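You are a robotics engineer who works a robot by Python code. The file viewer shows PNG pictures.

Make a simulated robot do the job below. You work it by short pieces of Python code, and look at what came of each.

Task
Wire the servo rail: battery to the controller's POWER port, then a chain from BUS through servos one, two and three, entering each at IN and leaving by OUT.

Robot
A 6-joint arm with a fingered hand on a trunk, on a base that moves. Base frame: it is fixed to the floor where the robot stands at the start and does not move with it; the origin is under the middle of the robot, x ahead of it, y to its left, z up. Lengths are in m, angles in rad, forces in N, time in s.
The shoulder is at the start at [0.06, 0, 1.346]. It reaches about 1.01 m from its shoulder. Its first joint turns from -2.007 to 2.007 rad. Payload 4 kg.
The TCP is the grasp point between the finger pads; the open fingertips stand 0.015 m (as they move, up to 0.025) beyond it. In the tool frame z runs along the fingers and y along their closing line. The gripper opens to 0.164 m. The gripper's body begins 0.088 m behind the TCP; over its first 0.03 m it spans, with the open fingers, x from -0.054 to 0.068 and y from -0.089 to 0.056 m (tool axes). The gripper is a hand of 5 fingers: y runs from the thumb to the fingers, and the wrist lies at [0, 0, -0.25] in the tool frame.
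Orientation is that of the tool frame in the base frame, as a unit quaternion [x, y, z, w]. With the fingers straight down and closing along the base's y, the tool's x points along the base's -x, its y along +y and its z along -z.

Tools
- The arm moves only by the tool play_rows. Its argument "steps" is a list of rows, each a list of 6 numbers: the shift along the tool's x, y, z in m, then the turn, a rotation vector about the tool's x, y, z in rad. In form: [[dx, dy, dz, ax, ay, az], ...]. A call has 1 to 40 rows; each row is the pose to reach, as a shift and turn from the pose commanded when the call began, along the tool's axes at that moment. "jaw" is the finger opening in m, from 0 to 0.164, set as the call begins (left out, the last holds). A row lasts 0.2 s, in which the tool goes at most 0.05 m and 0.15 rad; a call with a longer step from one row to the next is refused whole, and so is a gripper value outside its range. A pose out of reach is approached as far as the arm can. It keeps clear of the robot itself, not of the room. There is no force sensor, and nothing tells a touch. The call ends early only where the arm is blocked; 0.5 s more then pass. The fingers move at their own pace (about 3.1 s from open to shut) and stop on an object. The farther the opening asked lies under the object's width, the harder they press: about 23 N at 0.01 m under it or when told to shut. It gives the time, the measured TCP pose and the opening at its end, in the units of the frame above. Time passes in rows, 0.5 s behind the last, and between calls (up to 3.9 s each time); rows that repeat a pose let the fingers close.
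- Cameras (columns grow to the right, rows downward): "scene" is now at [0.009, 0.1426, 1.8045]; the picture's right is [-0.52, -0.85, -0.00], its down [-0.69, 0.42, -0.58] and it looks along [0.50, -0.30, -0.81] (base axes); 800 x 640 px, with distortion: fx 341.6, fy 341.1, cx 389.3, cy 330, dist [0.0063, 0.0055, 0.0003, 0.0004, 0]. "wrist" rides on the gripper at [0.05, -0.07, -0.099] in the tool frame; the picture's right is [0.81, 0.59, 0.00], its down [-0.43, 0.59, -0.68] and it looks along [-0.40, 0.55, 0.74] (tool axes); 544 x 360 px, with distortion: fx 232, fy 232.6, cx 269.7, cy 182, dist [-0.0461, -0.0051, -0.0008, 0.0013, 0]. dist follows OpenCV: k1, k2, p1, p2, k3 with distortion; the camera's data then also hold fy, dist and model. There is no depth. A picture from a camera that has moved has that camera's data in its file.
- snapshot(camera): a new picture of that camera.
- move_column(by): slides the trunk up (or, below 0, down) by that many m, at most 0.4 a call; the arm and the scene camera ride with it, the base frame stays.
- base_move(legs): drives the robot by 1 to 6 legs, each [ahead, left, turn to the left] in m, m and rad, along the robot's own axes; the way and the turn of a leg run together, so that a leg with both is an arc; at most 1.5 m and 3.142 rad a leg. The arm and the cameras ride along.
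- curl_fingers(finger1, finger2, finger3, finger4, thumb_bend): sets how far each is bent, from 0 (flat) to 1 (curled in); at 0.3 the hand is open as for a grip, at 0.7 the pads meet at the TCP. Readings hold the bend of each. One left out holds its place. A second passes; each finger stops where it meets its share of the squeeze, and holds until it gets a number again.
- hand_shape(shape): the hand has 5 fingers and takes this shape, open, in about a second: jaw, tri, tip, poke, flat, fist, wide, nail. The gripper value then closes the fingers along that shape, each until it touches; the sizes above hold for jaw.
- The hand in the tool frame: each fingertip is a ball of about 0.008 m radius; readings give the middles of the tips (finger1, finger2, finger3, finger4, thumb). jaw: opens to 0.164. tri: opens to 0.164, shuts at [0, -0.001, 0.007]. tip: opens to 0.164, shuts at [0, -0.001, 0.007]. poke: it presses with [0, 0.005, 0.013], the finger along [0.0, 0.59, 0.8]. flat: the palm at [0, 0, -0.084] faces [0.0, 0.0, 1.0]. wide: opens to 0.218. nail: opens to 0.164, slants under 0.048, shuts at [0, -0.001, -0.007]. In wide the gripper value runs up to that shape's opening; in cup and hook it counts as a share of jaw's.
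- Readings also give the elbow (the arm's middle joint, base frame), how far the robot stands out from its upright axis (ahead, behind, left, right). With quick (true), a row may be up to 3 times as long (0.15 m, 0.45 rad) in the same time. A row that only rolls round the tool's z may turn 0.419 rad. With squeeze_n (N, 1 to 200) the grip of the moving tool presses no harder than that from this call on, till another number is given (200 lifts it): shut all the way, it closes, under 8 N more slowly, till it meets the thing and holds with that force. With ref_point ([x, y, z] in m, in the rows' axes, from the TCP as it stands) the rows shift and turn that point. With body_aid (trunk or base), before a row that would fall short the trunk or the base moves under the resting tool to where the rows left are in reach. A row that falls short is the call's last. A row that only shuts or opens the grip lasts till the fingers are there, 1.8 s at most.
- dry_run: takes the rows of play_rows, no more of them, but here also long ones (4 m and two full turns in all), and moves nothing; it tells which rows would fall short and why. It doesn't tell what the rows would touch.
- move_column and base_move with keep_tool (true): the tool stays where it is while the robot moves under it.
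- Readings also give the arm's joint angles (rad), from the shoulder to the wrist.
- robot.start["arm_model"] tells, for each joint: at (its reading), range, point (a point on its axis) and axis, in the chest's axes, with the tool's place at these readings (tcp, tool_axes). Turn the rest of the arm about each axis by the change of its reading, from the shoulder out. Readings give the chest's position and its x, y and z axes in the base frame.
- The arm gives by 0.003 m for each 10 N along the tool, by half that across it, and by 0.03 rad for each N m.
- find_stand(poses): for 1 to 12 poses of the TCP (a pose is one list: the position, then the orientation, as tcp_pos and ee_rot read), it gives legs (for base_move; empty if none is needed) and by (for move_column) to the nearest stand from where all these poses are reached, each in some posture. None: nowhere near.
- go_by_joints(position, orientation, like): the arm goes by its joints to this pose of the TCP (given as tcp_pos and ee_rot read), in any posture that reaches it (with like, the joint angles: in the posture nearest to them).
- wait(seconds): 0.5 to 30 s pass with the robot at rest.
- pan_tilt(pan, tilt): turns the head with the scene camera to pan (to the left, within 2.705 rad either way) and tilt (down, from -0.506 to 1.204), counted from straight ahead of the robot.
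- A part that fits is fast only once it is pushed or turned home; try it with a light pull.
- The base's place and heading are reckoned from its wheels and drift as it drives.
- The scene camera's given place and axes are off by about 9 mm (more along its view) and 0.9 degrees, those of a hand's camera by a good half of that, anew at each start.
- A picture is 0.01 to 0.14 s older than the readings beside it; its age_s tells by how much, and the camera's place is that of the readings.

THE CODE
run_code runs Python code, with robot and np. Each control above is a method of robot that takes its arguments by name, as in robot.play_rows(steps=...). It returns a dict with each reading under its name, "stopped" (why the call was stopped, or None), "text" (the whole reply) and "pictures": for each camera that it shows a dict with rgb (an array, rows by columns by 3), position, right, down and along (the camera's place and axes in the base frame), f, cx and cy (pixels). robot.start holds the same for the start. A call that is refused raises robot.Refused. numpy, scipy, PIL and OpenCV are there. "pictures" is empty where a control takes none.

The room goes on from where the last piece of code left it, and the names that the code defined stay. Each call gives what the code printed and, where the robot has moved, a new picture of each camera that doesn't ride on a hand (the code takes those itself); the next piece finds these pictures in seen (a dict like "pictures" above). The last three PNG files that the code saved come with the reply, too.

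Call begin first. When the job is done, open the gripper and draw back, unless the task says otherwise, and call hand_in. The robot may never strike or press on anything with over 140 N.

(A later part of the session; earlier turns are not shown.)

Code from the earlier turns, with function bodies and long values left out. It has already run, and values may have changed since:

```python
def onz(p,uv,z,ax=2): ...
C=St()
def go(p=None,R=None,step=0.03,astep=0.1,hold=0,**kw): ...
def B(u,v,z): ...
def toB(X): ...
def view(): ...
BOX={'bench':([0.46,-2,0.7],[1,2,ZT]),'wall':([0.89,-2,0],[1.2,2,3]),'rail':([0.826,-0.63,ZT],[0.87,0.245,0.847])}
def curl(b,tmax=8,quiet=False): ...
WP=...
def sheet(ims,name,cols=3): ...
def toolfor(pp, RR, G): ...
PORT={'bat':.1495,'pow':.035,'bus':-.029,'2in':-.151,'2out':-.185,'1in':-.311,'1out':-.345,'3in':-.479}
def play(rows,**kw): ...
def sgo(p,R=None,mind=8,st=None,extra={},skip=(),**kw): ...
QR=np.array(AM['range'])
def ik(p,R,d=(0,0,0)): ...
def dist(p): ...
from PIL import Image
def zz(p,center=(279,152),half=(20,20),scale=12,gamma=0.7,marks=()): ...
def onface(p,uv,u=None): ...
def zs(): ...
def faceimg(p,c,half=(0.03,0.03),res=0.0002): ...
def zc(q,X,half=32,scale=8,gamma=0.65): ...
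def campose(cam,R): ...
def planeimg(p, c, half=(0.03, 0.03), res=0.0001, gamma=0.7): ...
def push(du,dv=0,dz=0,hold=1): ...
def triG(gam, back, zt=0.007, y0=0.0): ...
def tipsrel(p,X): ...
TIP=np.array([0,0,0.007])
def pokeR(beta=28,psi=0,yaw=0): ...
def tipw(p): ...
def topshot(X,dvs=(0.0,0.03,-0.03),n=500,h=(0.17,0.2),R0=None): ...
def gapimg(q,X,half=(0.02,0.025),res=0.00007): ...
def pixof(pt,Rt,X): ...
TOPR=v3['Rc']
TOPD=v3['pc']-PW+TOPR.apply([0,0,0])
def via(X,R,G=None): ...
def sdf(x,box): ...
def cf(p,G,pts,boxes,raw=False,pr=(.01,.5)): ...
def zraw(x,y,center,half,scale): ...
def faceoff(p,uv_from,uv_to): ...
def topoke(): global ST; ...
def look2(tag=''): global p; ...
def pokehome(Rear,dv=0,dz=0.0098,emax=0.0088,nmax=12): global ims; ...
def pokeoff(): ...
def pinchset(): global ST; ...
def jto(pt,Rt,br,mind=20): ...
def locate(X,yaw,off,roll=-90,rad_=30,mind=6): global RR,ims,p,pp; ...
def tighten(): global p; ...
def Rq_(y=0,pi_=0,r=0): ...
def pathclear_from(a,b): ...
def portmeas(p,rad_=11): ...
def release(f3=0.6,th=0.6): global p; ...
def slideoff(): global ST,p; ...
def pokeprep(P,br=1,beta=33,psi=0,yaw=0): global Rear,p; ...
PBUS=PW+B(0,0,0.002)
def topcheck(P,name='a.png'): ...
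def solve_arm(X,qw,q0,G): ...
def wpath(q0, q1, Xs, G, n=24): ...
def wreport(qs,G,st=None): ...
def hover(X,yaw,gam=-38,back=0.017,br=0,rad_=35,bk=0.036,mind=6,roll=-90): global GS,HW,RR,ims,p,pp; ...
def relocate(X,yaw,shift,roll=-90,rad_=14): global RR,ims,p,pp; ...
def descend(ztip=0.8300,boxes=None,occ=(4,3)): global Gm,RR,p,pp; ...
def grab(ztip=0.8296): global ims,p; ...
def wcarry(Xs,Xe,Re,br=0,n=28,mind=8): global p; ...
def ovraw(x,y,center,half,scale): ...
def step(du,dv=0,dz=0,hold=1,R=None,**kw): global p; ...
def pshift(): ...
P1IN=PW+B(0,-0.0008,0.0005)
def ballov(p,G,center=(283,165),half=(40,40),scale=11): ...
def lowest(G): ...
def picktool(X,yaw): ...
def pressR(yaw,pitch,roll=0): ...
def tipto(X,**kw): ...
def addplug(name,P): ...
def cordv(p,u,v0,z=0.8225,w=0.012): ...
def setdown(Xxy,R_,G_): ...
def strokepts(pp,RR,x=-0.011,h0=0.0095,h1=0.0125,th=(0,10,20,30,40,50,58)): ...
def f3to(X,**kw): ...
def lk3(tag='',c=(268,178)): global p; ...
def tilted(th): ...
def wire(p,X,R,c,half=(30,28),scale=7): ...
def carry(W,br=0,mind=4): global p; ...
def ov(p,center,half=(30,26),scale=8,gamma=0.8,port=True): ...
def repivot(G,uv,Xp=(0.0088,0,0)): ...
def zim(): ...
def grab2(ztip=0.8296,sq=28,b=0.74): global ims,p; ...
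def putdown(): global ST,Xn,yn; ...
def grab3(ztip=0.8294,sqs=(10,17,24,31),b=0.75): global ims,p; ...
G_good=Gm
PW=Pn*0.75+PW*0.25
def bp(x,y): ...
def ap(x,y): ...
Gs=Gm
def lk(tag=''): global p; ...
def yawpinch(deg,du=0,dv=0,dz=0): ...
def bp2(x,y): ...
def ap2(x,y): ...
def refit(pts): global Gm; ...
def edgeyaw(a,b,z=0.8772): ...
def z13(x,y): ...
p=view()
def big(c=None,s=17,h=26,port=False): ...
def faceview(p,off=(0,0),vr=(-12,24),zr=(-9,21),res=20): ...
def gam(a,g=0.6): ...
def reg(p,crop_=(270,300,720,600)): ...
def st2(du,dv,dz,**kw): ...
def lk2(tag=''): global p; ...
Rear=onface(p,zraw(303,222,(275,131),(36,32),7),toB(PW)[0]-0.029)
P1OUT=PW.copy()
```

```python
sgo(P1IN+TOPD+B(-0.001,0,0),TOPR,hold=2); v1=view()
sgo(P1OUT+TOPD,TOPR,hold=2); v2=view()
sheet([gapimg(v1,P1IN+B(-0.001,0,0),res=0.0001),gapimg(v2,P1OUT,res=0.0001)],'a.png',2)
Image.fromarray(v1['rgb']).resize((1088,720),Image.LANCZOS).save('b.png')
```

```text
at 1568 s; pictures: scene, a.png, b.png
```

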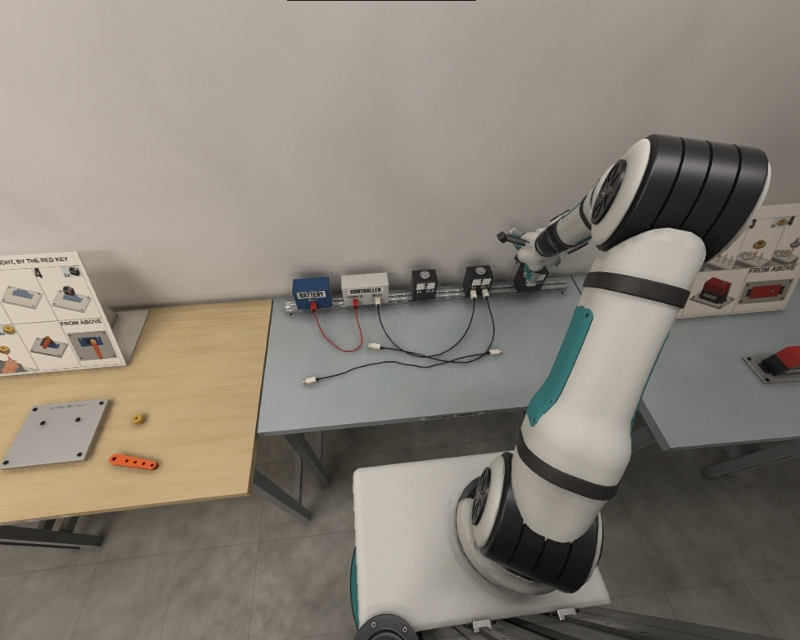

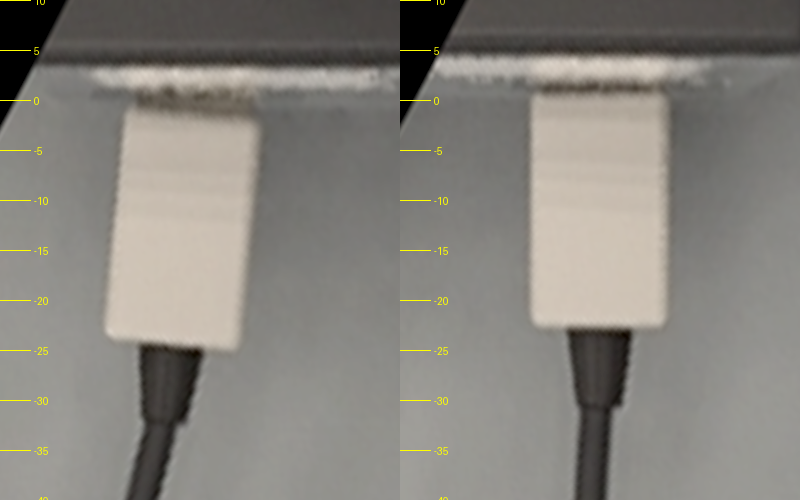

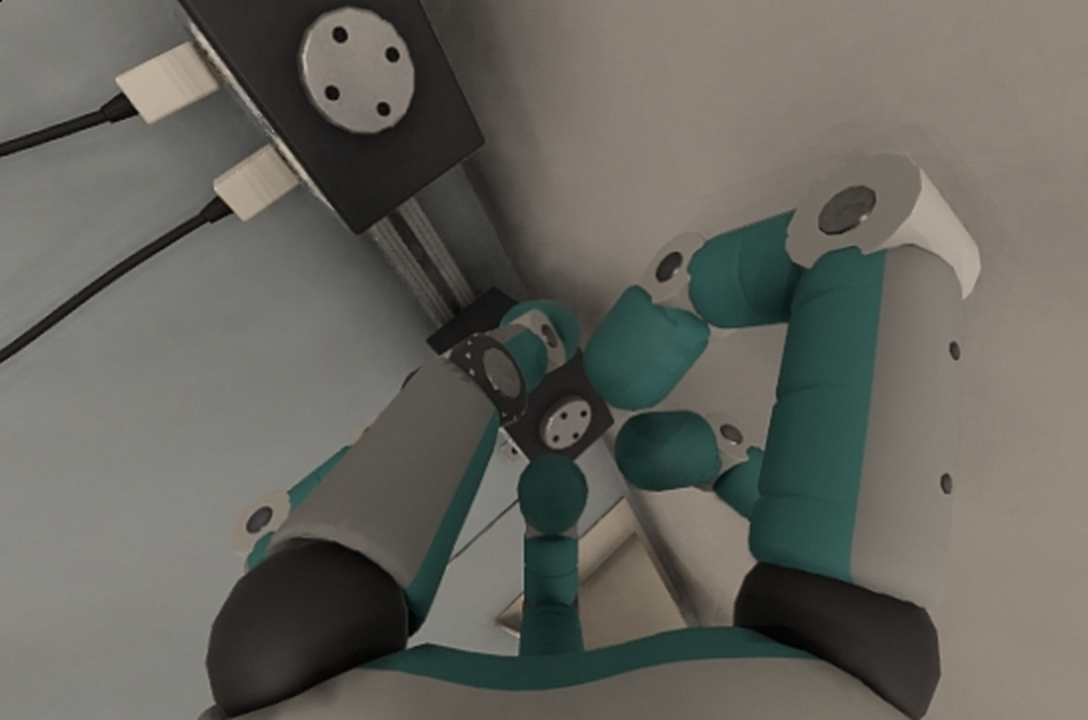

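```python
sgo(C.p+B(-0.04,0,0.02)); PW=P1IN+B(-0.001,0,0)
b_save={k:BOX.pop(k) for k in ('p_1in','b_1in')}
pokeprep(PW+B(0.003,0,0))
```

```text
[(19.7, 'thumb_bend.2', 'p_1out'), (22.5, 'thumb_bend.2', 's1'), (23.4, 'thumb_bend.2', 'b_1out'), (23.5, 'finger4.1', 'b_1out')]
rows 23 clearance (51.9, 'thumb_bend.2', 's3')
[0.422, 0.429, 0.0, 2.361, -0.571, -0.682, 0.225]
fit [-5.2  1.9 -0.6] centre px [278. 131.]
at 1575 s; pictures: scene, a.png
```

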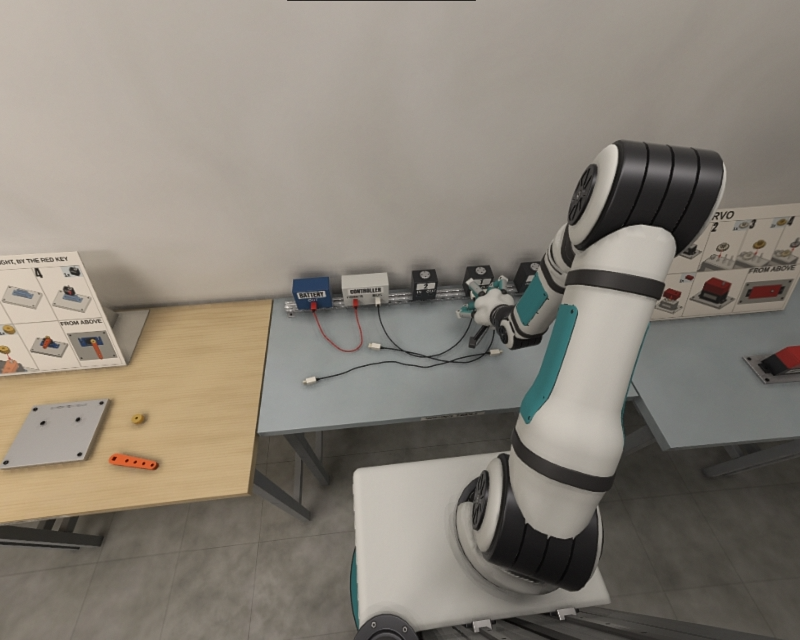

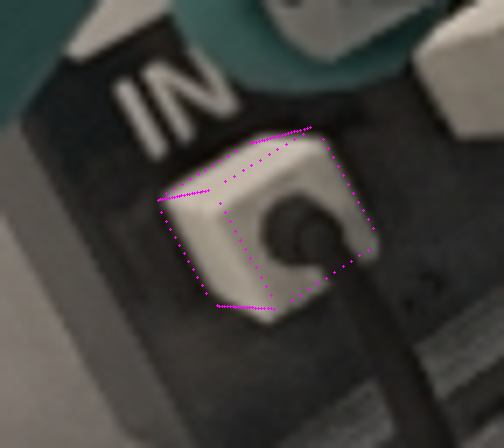

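```python
Rear=onface(p,zraw(295,230,(278,131),(36,32),7),toB(PW)[0]-0.0255); print((toB(Rear-PW)*1e3).round(1))
ims=[]; e=((p['pt']+p['pm'])/2-C.p)*0.7
go(Rear+B(-0.0115,-0.0005,0.0088)-C.R.apply(TIP)-e,step=0.008,hold=1); look2('at')
push(4); push(2); push(2)
sheet(ims,'a.png',4)
```

```text
[-25.5   2.6  -1.6]
at err [ 0.9  2.  -1.6] tip [-37.1   4.1   7.6]
(4, 0, 0) err [ 0.8  1.9 -0.7] tip [-34.3   3.8   7.4]
(2, 0, 0) err [-1.   1.7 -1.6] tip [-31.4   4.1   5.8]
(2, 0, 0) err [-3.7  1.8 -1.4] tip [-32.9   4.6   6.1]
at 1578 s; pictures: scene, a.png
```

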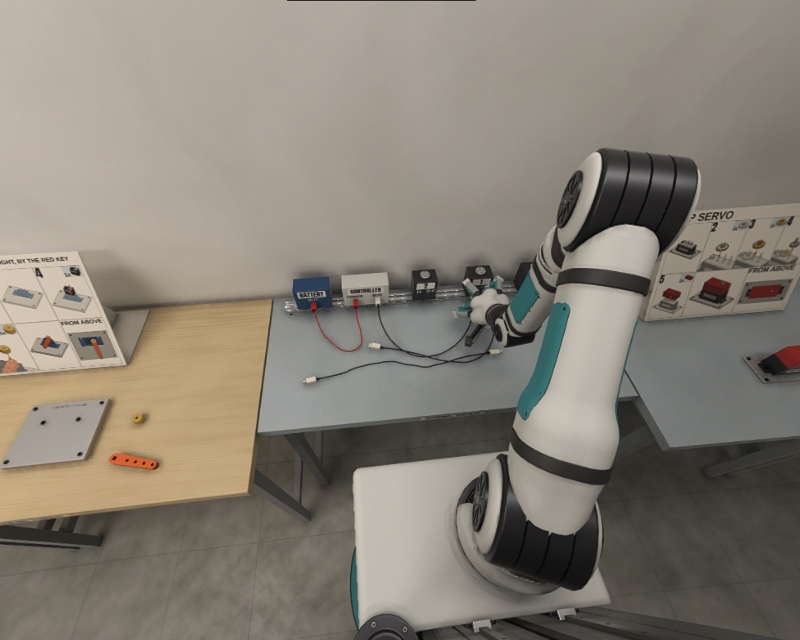

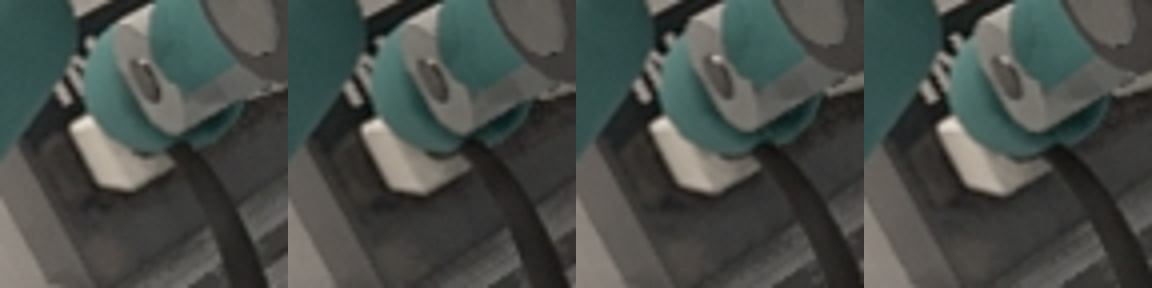

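```python
ims=[]
push(0.8,-1.5,0.8); push(0.6,-1.5,0.8); push(0.8,-1.2,0.5); push(1.5); push(1.5); push(1.3)
sheet(ims,'a.png',3)
```

```text
(0.8, -1.5, 0.8) err [-2.9  1.8 -1.8] tip [-31.6   2.9   4.9]
(0.6, -1.5, 0.8) err [-3.6  2.1 -2.6] tip [-32.2   2.8   6.5]
(0.8, -1.2, 0.5) err [-3.6  2.8 -3. ] tip [-30.9   2.3   6.2]
(1.5, 0, 0) err [-5.6  1.6 -2.5] tip [-33.    0.3   7.3]
(1.5, 0, 0) err [-6.9  1.7 -2.2] tip [-32.7   0.4   7.5]
(1.3, 0, 0) err [-7.5  1.8 -2. ] tip [-30.2  -0.5   9.1]
at 1581 s; pictures: scene, a.png
```

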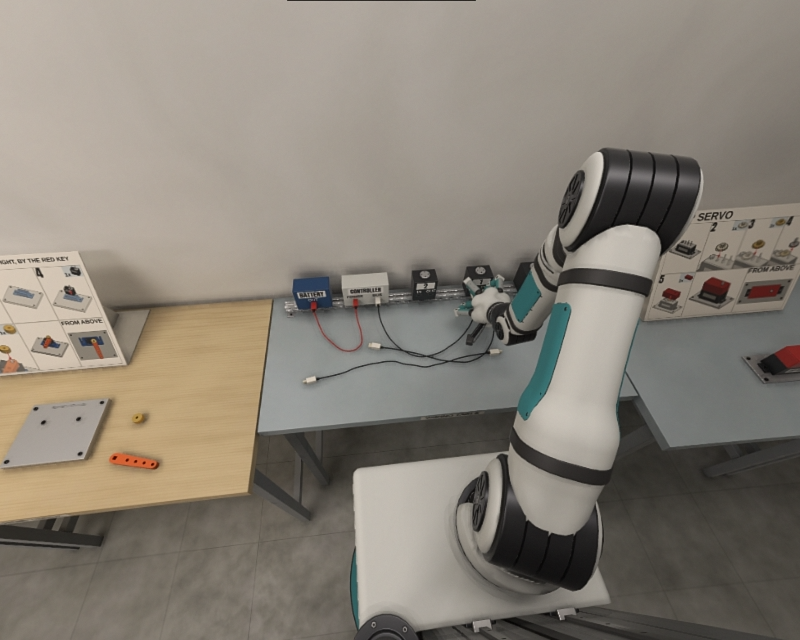

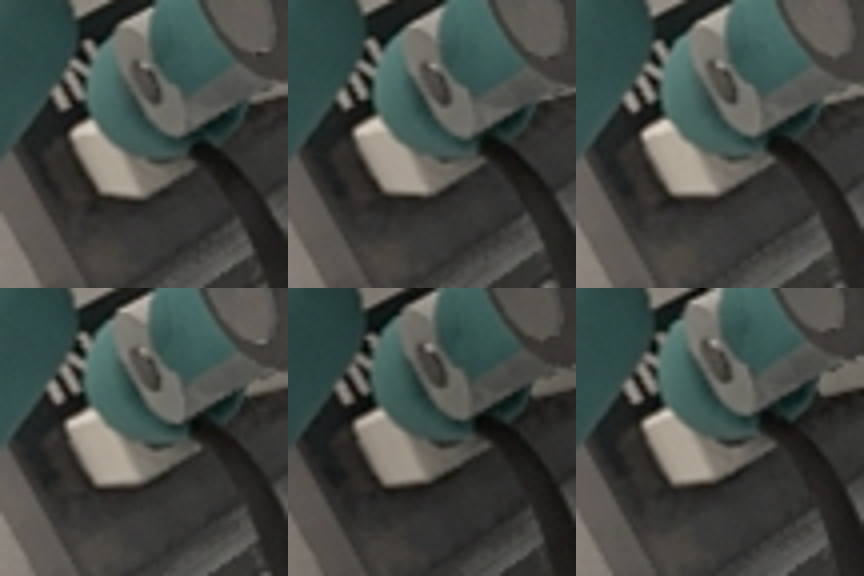

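```python
push(1.4); push(1.2)
pokeoff(); BOX.update(b_save)
jto(P1IN+TOPD+B(-0.004,0,0),TOPR,0)
sgo(P1IN+TOPD+B(-0.001,0,0),TOPR,hold=2); v1=view()
sgo(P1OUT+TOPD,TOPR,hold=2); v2=view()
sheet([gapimg(v1,P1IN+B(-0.001,0,0),res=0.0001),gapimg(v2,P1OUT,res=0.0001)],'a.png',2)
```

```text
(1.4, 0, 0) err [-9.1  2.2 -1.1] tip [-30.1  -0.4   9.4]
(1.2, 0, 0) err [-9.6  2.5 -0.4] tip [-29.7   0.2   8.7]
rows 20 clearance (20.8, 'finger1.0', 'wall')
[0.422, 0.583, 0.0, 1.808, 0.806, 0.211, 0.176]
at 1592 s; pictures: scene, a.png
```

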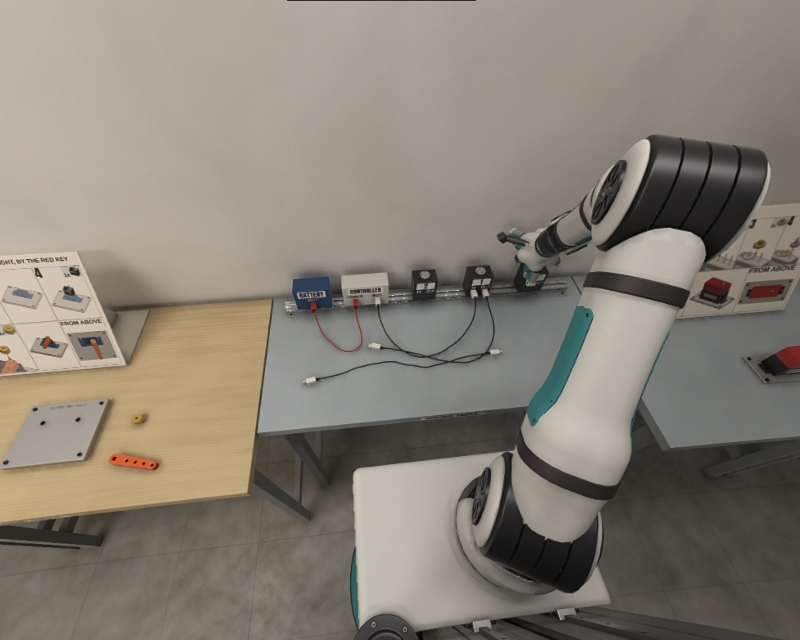

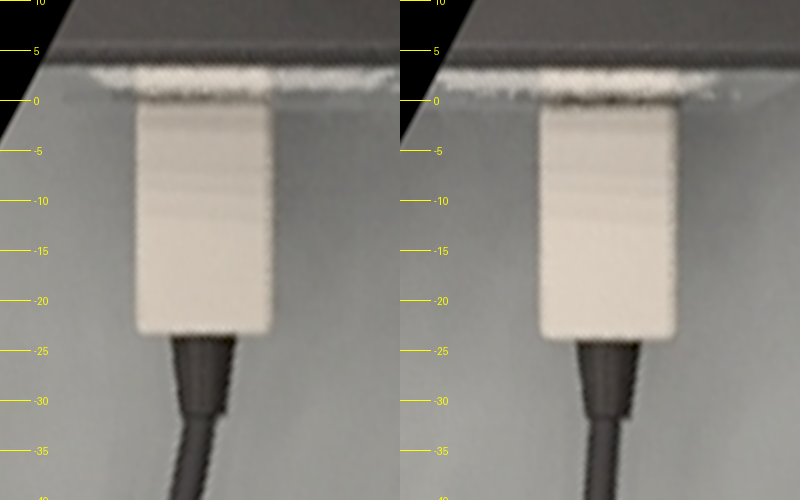

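```python
sgo(C.p+B(-0.04,0,0.02)); sgo(C.p+B(-0.08,0,0.03))
pinchset(); play([(C.p,C.R)],squeeze_n=12)
s=robot.snapshot(camera='scene')['pictures']['scene']
Image.fromarray(s['rgb'][270:410,280:560]).resize((1400,700),Image.LANCZOS).save('a.png')
```

```text
t 1603.6 bend [0.75, 0.75, 0.6, 1.0, 0.69] tips [[0.0267, -0.0092, -0.0316], [0.0158, 0.0214, -0.032], [-0.0166, 0.0242, 0.0078], [0.0199, 0.0061, -0.0471], [0.0001, -0.0089, 0.0045]]
at 1604 s; pictures: scene, a.png
```

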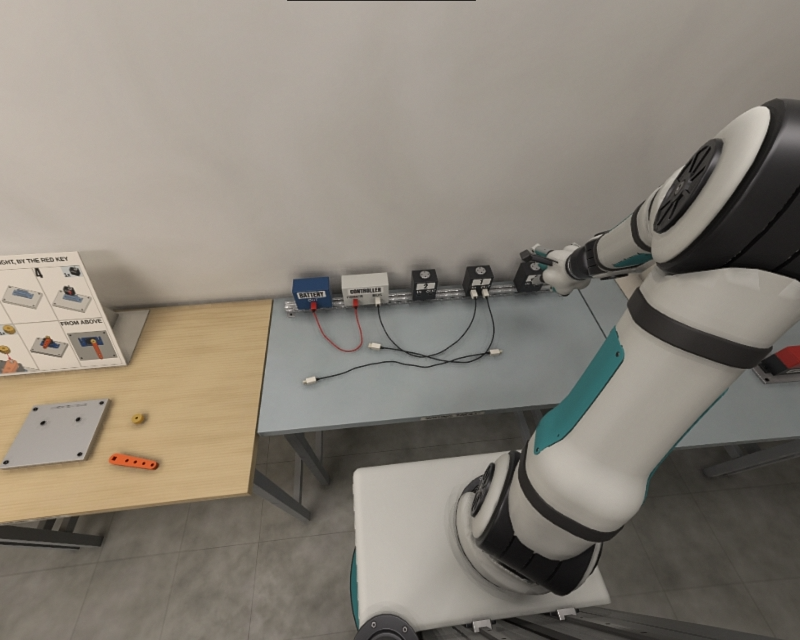

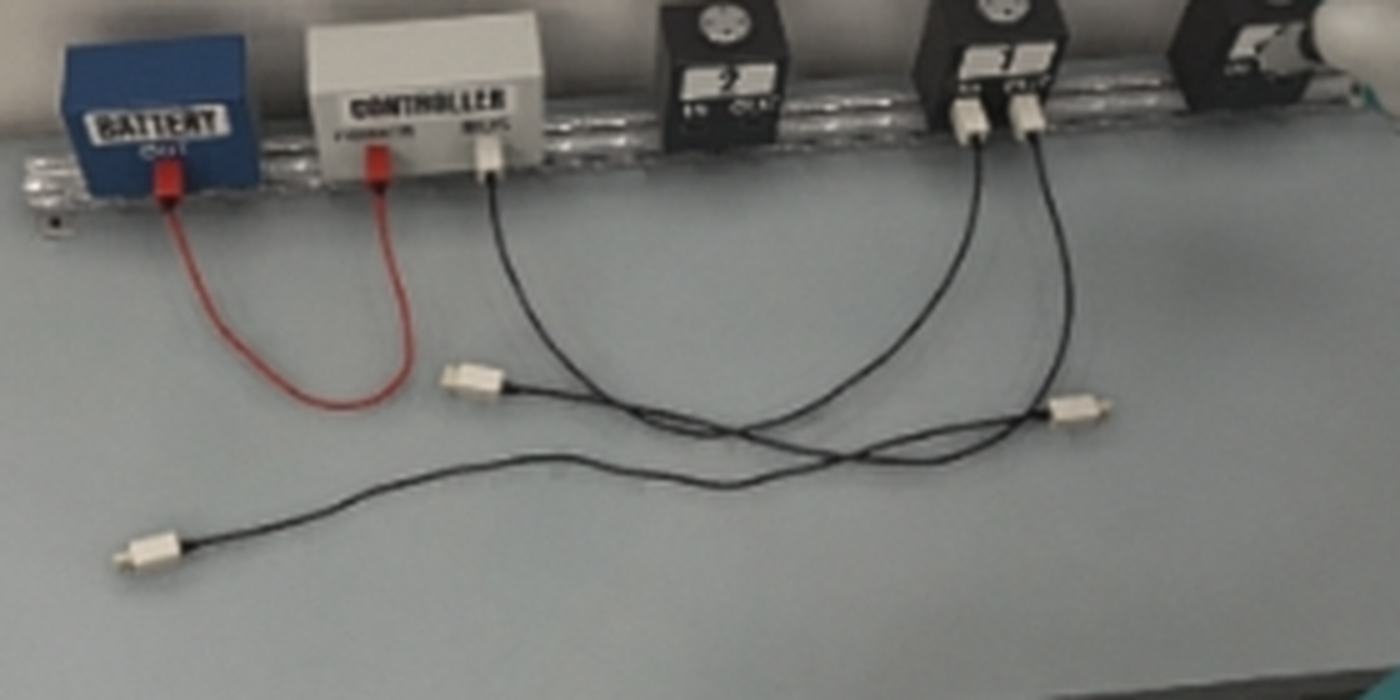

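```python
def sc(x,y,z=0.83): return toB(onz(s,np.array([280+x/5-.4,270+y/5-.4]),z))
for nm,c in dict(bLf=(458,378),bLr=(502,385),cLf=(132,556),cLr=(182,545),cRf=(1097,408),cRr=(1050,410),bus=(490,172)).items(): print(nm,sc(*c,z=0.877 if nm=='bus' else 0.832).round(3))
print(toB(PBUS).round(3), PORT)
for G in (Gs,G_good):
    print([np.round(q,2) for q in ik(*toolfor(B(0.8135,-0.151,0.8705),Rq_(0,0,0),G))])
    print([np.round(q,2) for q in ik(*toolfor(B(0.675,0.0,0.827),Rq_(80,0,0),G))])
print(QR)
```

```text
bLf [0.684 0.013 0.832]
bLr [ 0.677 -0.011  0.832]
cLf [0.591 0.187 0.832]
cLr [0.595 0.162 0.832]
cRf [ 0.631 -0.334  0.832]
cRr [ 0.632 -0.308  0.832]
bus [ 0.793 -0.015  0.877]
[ 0.816 -0.03   0.871] {'bat': 0.1495, 'pow': 0.035, 'bus': -0.029, '2in': -0.151, '2out': -0.185, '1in': -0.311, '1out': -0.345, '3in': -0.479}
[array([-0.13,  0.67,  0.  ,  2.16, -2.64,  0.55, -2.1 ]), array([-0.13,  0.67,  0.  ,  2.16,  0.51, -0.55,  1.05])]
[array([ 0.07,  0.78,  0.  ,  2.16,  1.7 ,  0.79, -1.62]), array([ 0.07,  0.78,  0.  ,  2.16, -1.44, -0.79,  1.53])]
[array([-0.22,  0.72,  0.  ,  2.14, -2.37,  0.69, -2.4 ]), array([-0.22,  0.72,  0.  ,  2.14,  0.77, -0.69,  0.74])]
[array([ 0.07,  0.8 ,  0.  ,  2.25,  1.98,  0.88, -2.04]), array([ 0.07,  0.8 ,  0.  ,  2.25, -1.17, -0.88,  1.1 ])]
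[[-1.9548  1.9548]
 [-0.3142  2.7053]
 [ 0.      0.    ]
 [ 0.0349  2.5656]
 [-2.8623  2.8623]
 [-1.4137  1.4137]
 [-3.002   3.002 ]]
at 1604 s; pictures: none, as the robot has not moved
```

```python
DY=8; DR=0
hover(B(0.680,0.000,0.827),76,gam=-40,back=0.018,br=1,roll=0,rad_=40)
```

```text
eps 6.9 rA 0.0203
rows 51 clearance (31.9, 'thumb_bend.2', 's2')
[0.178, 0.564, 0.0, 2.176, -1.815, -0.908, 1.532]
fit n 89 rms px 0.43 sd [0.1307 0.201  8.4197]
score 0.79
plug at [ 0.6827 -0.0012  0.827 ] yaw,pitch,roll [71.9  0.   0. ]
at 1617 s; pictures: scene, w.png, a.png
```

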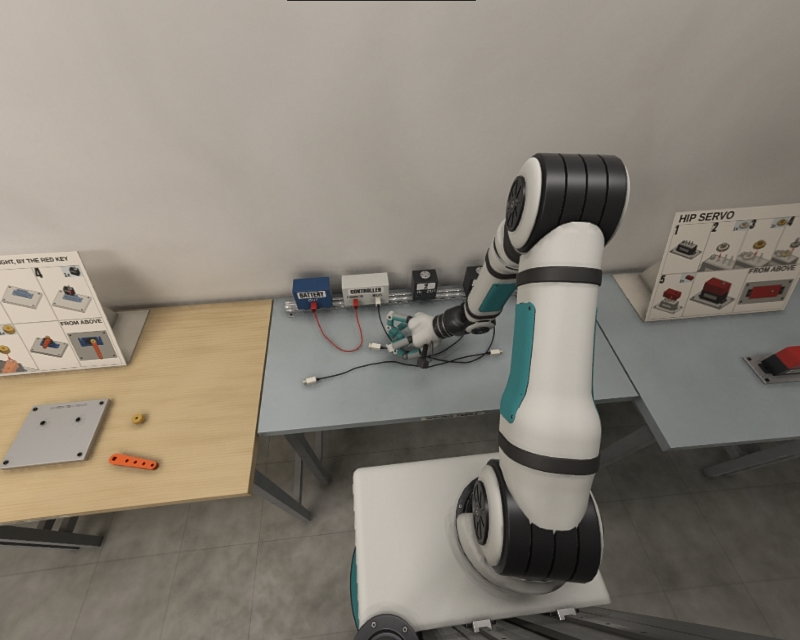

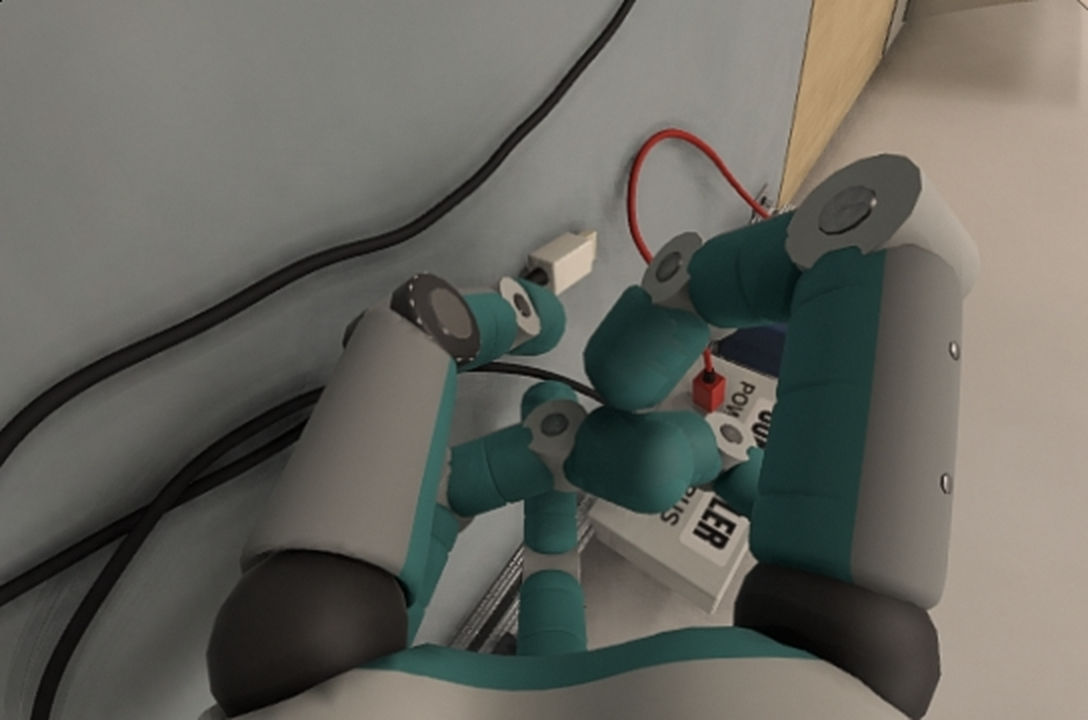

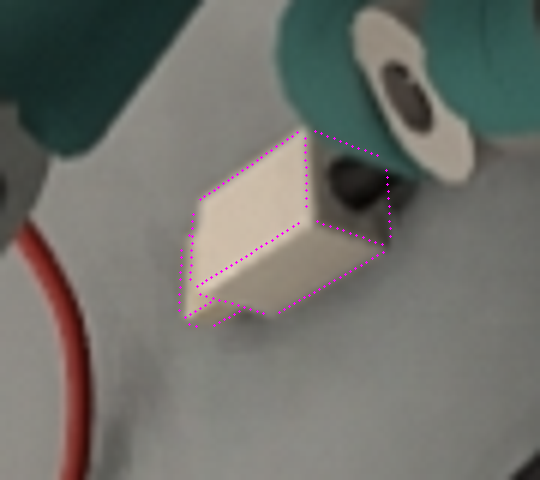

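```python
grab3(0.8292,sqs=(10,17,24,31),b=0.75)
```

```text
sync [-0.4 -0.8  0.8] fits [[0.682, -0.0008, 0.827], [0.6813, -0.0028, 0.827], [0.68, -0.0028, 0.827]]
plug at [ 0.6815 -0.0019  0.827 ] yaw,pitch,roll [72.8  0.   0. ]
low t 1620.5 err [-0.9  0.3  1. ] bend [0.75, 0.75, 0.59, 1.0, 0.69] [-0.0169, 0.0256, 0.0073] [0.0004, -0.0077, 0.004]
tips z [0.8308 0.8307]
[[-16.3, -22.2, 2.8], [-20.0, 15.3, 2.8]]
10 [0.75, 0.75, 0.59, 1.0, 0.69] [[-15.1, 22.5, 11.3], [0.4, -7.7, 4.0]] 34.7
17 [0.75, 0.75, 0.6, 1.0, 0.69] [[-10.8, 20.7, 13.2], [0.4, -7.7, 4.0]] 31.9
24 [0.75, 0.75, 0.62, 1.0, 0.69] [[-8.9, 17.2, 11.8], [0.2, -9.0, 5.1]] 28.5
31 [0.75, 0.75, 0.65, 1.0, 0.81] [[-7.7, 13.6, 9.5], [-0.1, -6.2, 0.7]] 23.0
lifted [0.75, 0.75, 0.71, 1.0, 0.69] [[-6.7, 2.5, 6.3], [0.4, -10.1, 4.1]] 14.62908062729849
at 1633 s; pictures: scene, b.png, a.png
```

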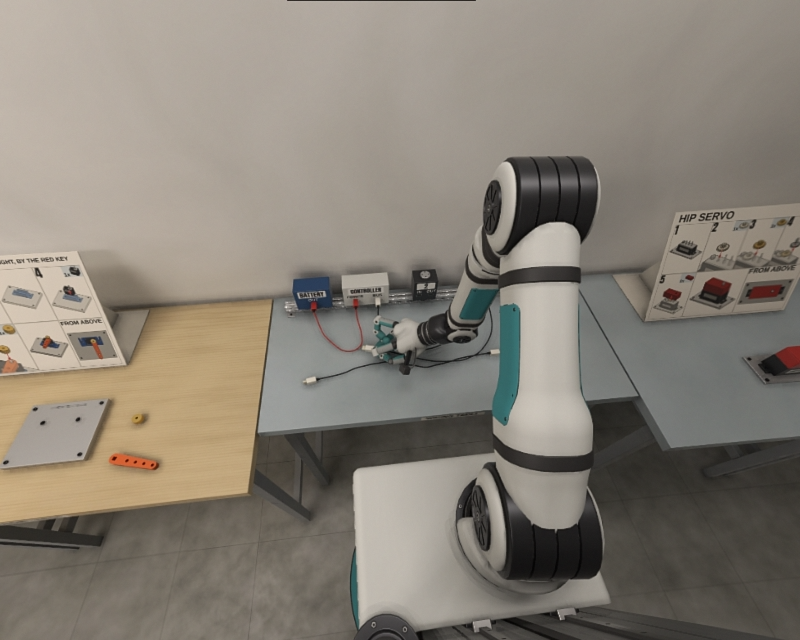

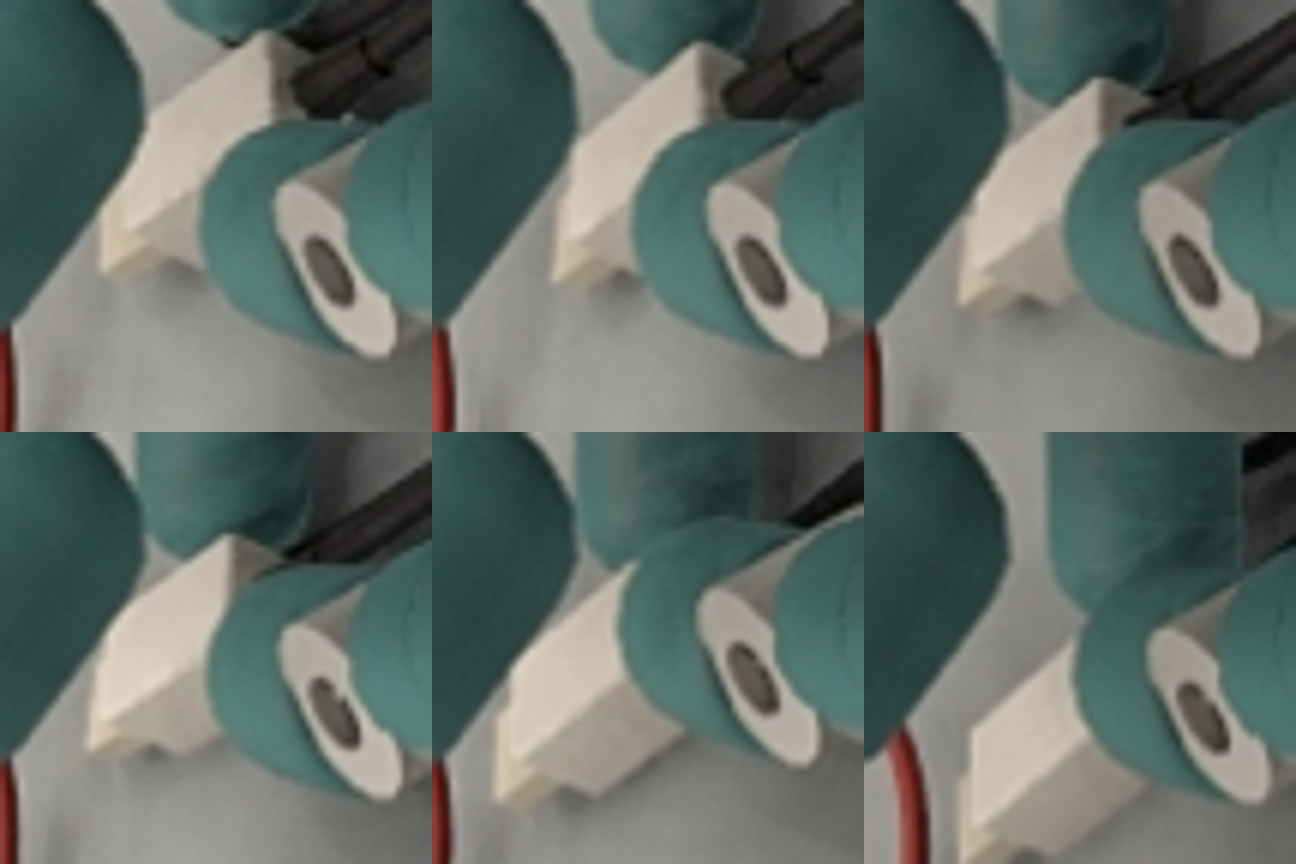

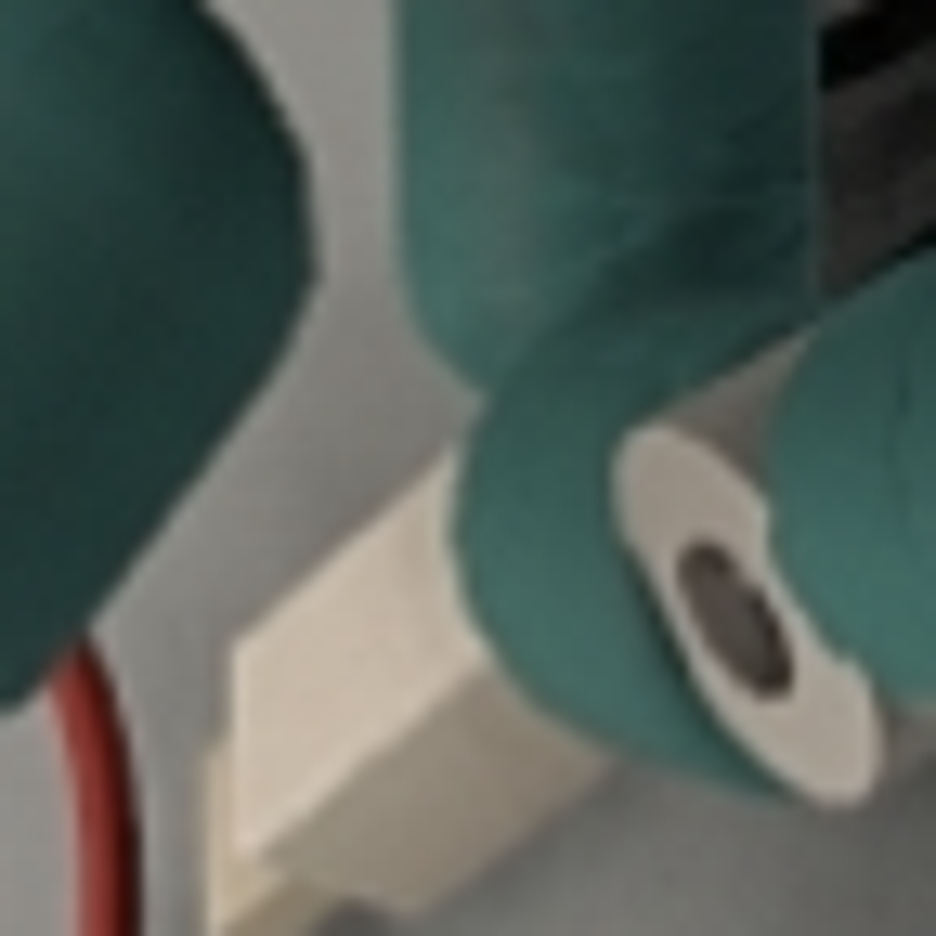

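```python
play([(C.p,C.R)],squeeze_n=12)
go(C.p+[0,0,0.016],step=0.006); curl([None,None,0.6,None,0.68]); ST=['H','H',0.6,1.0,0.68]
hover(B(0.674,0.008,0.827),76,gam=-40,back=0.018,br=1,roll=0,rad_=40)
```

```text
t 1637.2 bend [0.75, 0.75, 0.6, 1.0, 0.69] tips [[0.0267, -0.0092, -0.0316], [0.0158, 0.0214, -0.032], [-0.016, 0.0229, 0.0067], [0.0199, 0.0061, -0.0471], [0.0001, -0.0079, 0.0036]]
eps 8.2 rA 0.0204
fit n 94 rms px 0.44 sd [0.1294 0.176  9.5522]
score 0.78
plug at [0.6763 0.0184 0.827 ] yaw,pitch,roll [73.8  0.   0. ]
at 1638 s; pictures: scene, w.png, a.png
```

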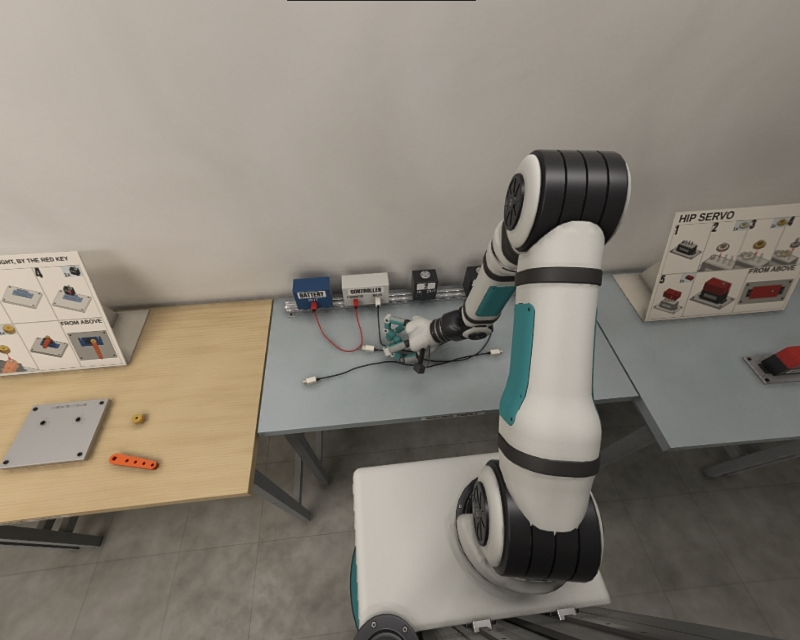

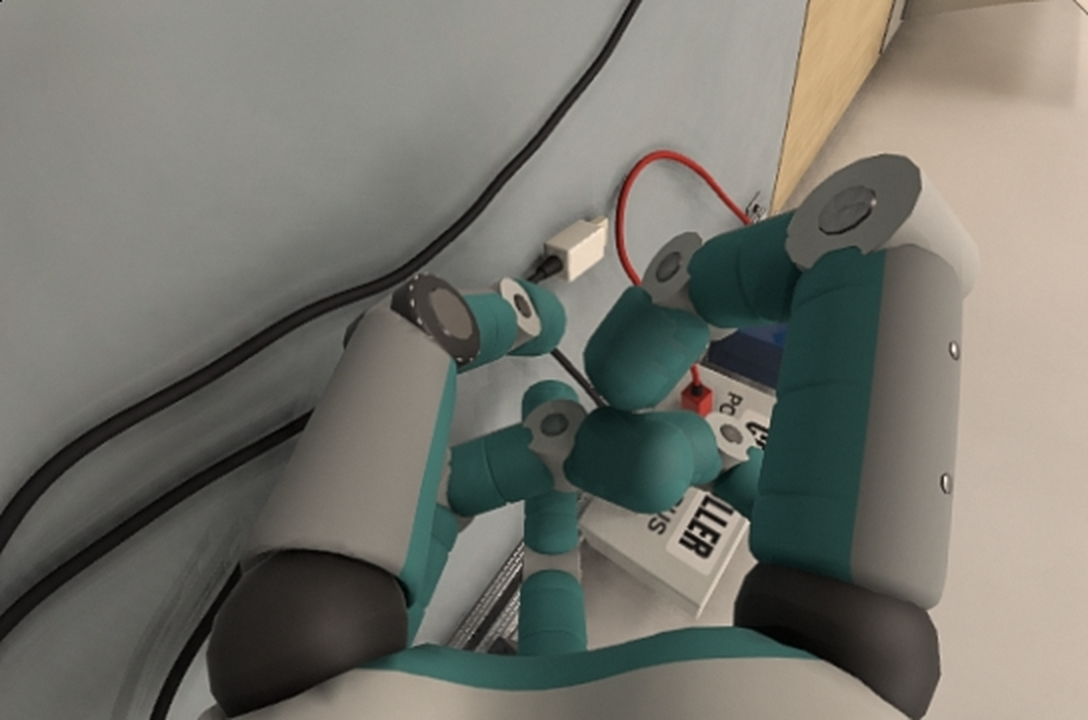

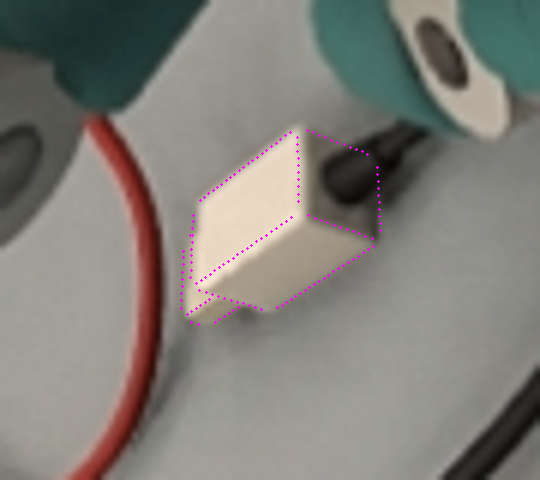

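```python
ims=[]; p=descend(0.8296,WP,(4,3))
Image.fromarray(p['rgb']).resize((1088,720),Image.LANCZOS).save('w.png')
Image.fromarray(zz(p,center=(280,180),half=(50,50),scale=8,gamma=0.8)).save('a.png')
```

```text
sync [ 0.9 -0.  -0.7] fits [[0.6751, 0.0168, 0.827], [0.6748, 0.0166, 0.827], [0.6777, 0.0167, 0.827]]
plug at [0.6759 0.0171 0.827 ] yaw,pitch,roll [74.3  0.   0. ]
low t 1642.0 err [ 0.8 -0.3  0.9] bend [0.75, 0.75, 0.6, 1.0, 0.69] [-0.016, 0.0229, 0.0067] [0.0001, -0.0079, 0.0036]
tips z [0.8317 0.8312]
[[-17.2, -19.3, 3.2], [-20.1, 15.5, 2.7]]
at 1642 s; pictures: scene, w.png, a.png
```

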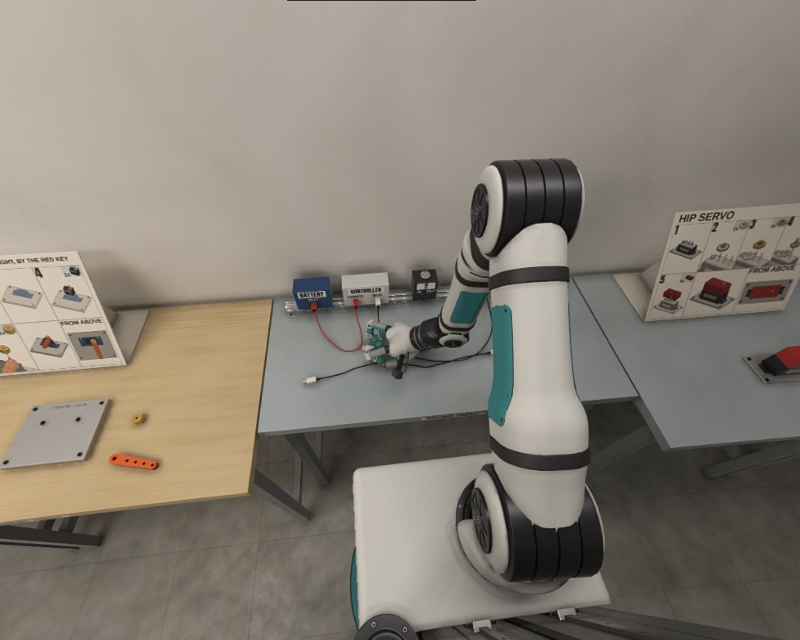

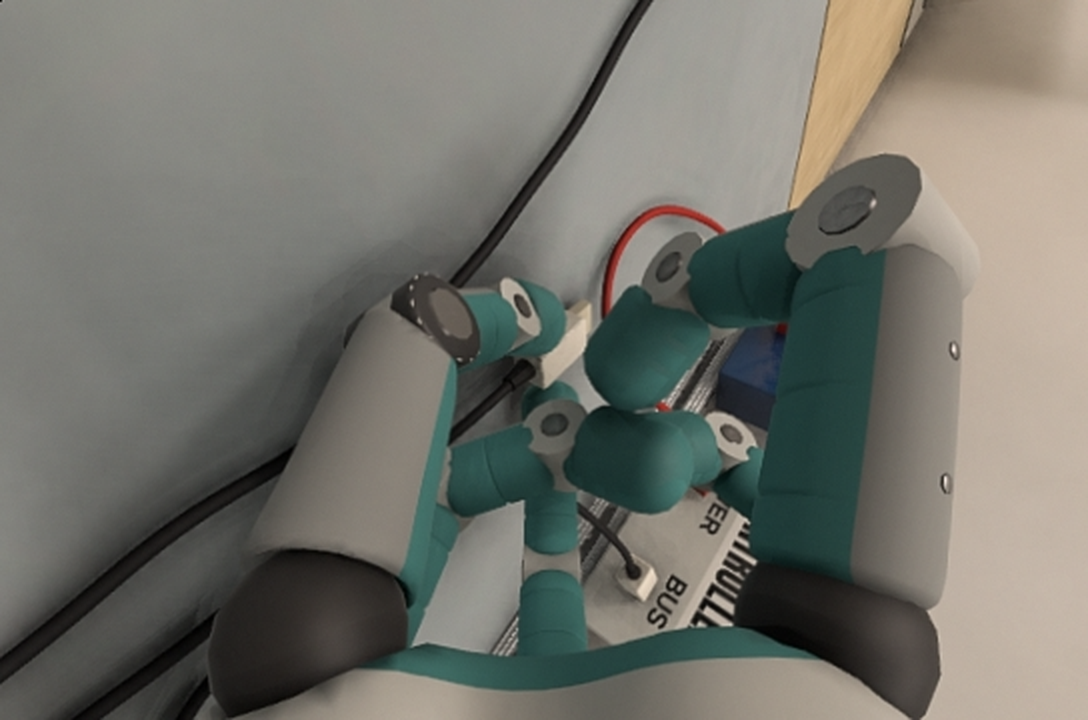

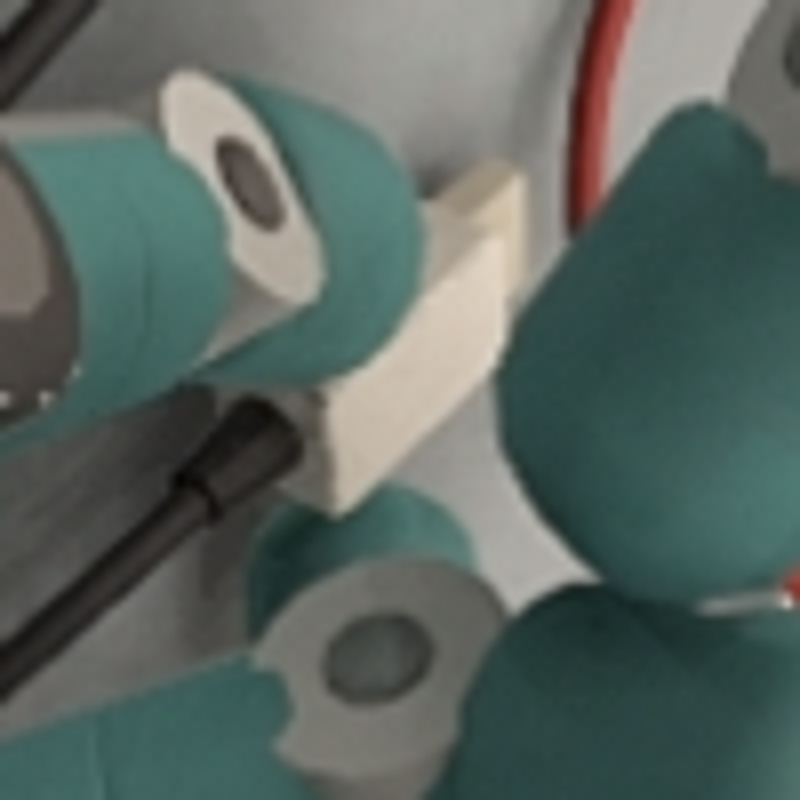

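```python
ims=[zim()]
go(C.p+[0,0,-0.0005],hold=1)
def sq_(sq,b=0.75):
    global p
    play([(C.p,C.R)],squeeze_n=sq); C.r=robot.curl_fingers(finger3=b); C.r=robot.wait(seconds=1.0); p=view(); print(sq,C.r['bend'],(p['tips'][[2,4]]*1e3).round(1).tolist(),round(dist(p),1)); ims.append(zim())
sq_(10); sheet(ims,'b.png',3)
```

```text
10 [0.75, 0.75, 0.64, 1.0, 0.69] [[-11.5, 16.1, 9.2], [-0.2, -9.0, 4.2]] 28.0
at 1645 s; pictures: scene, b.png
```

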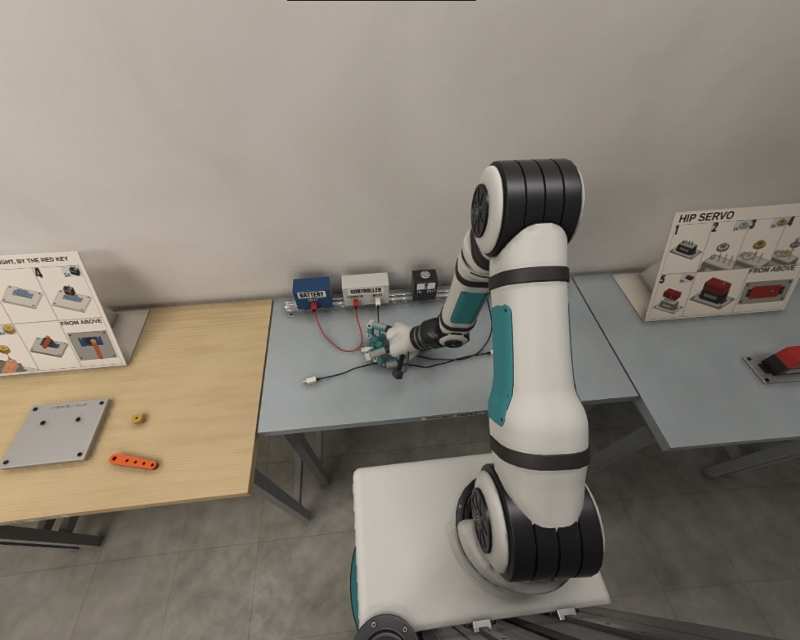

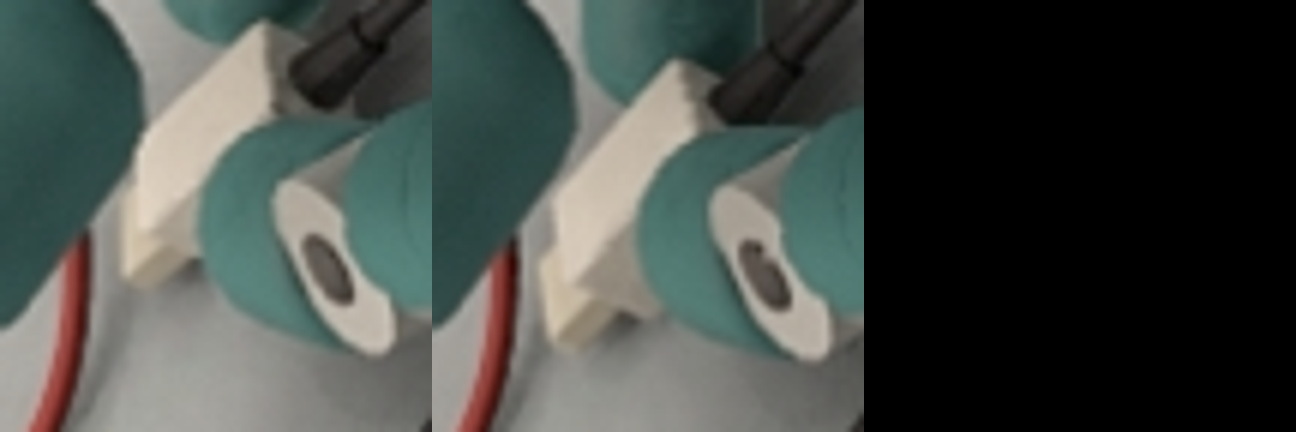

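```python
Image.fromarray(ov(p,(280,162),(36,36),13,gamma=0.9,port=False)).save('a.png')
```

```text
at 1645 s; pictures: a.png
```

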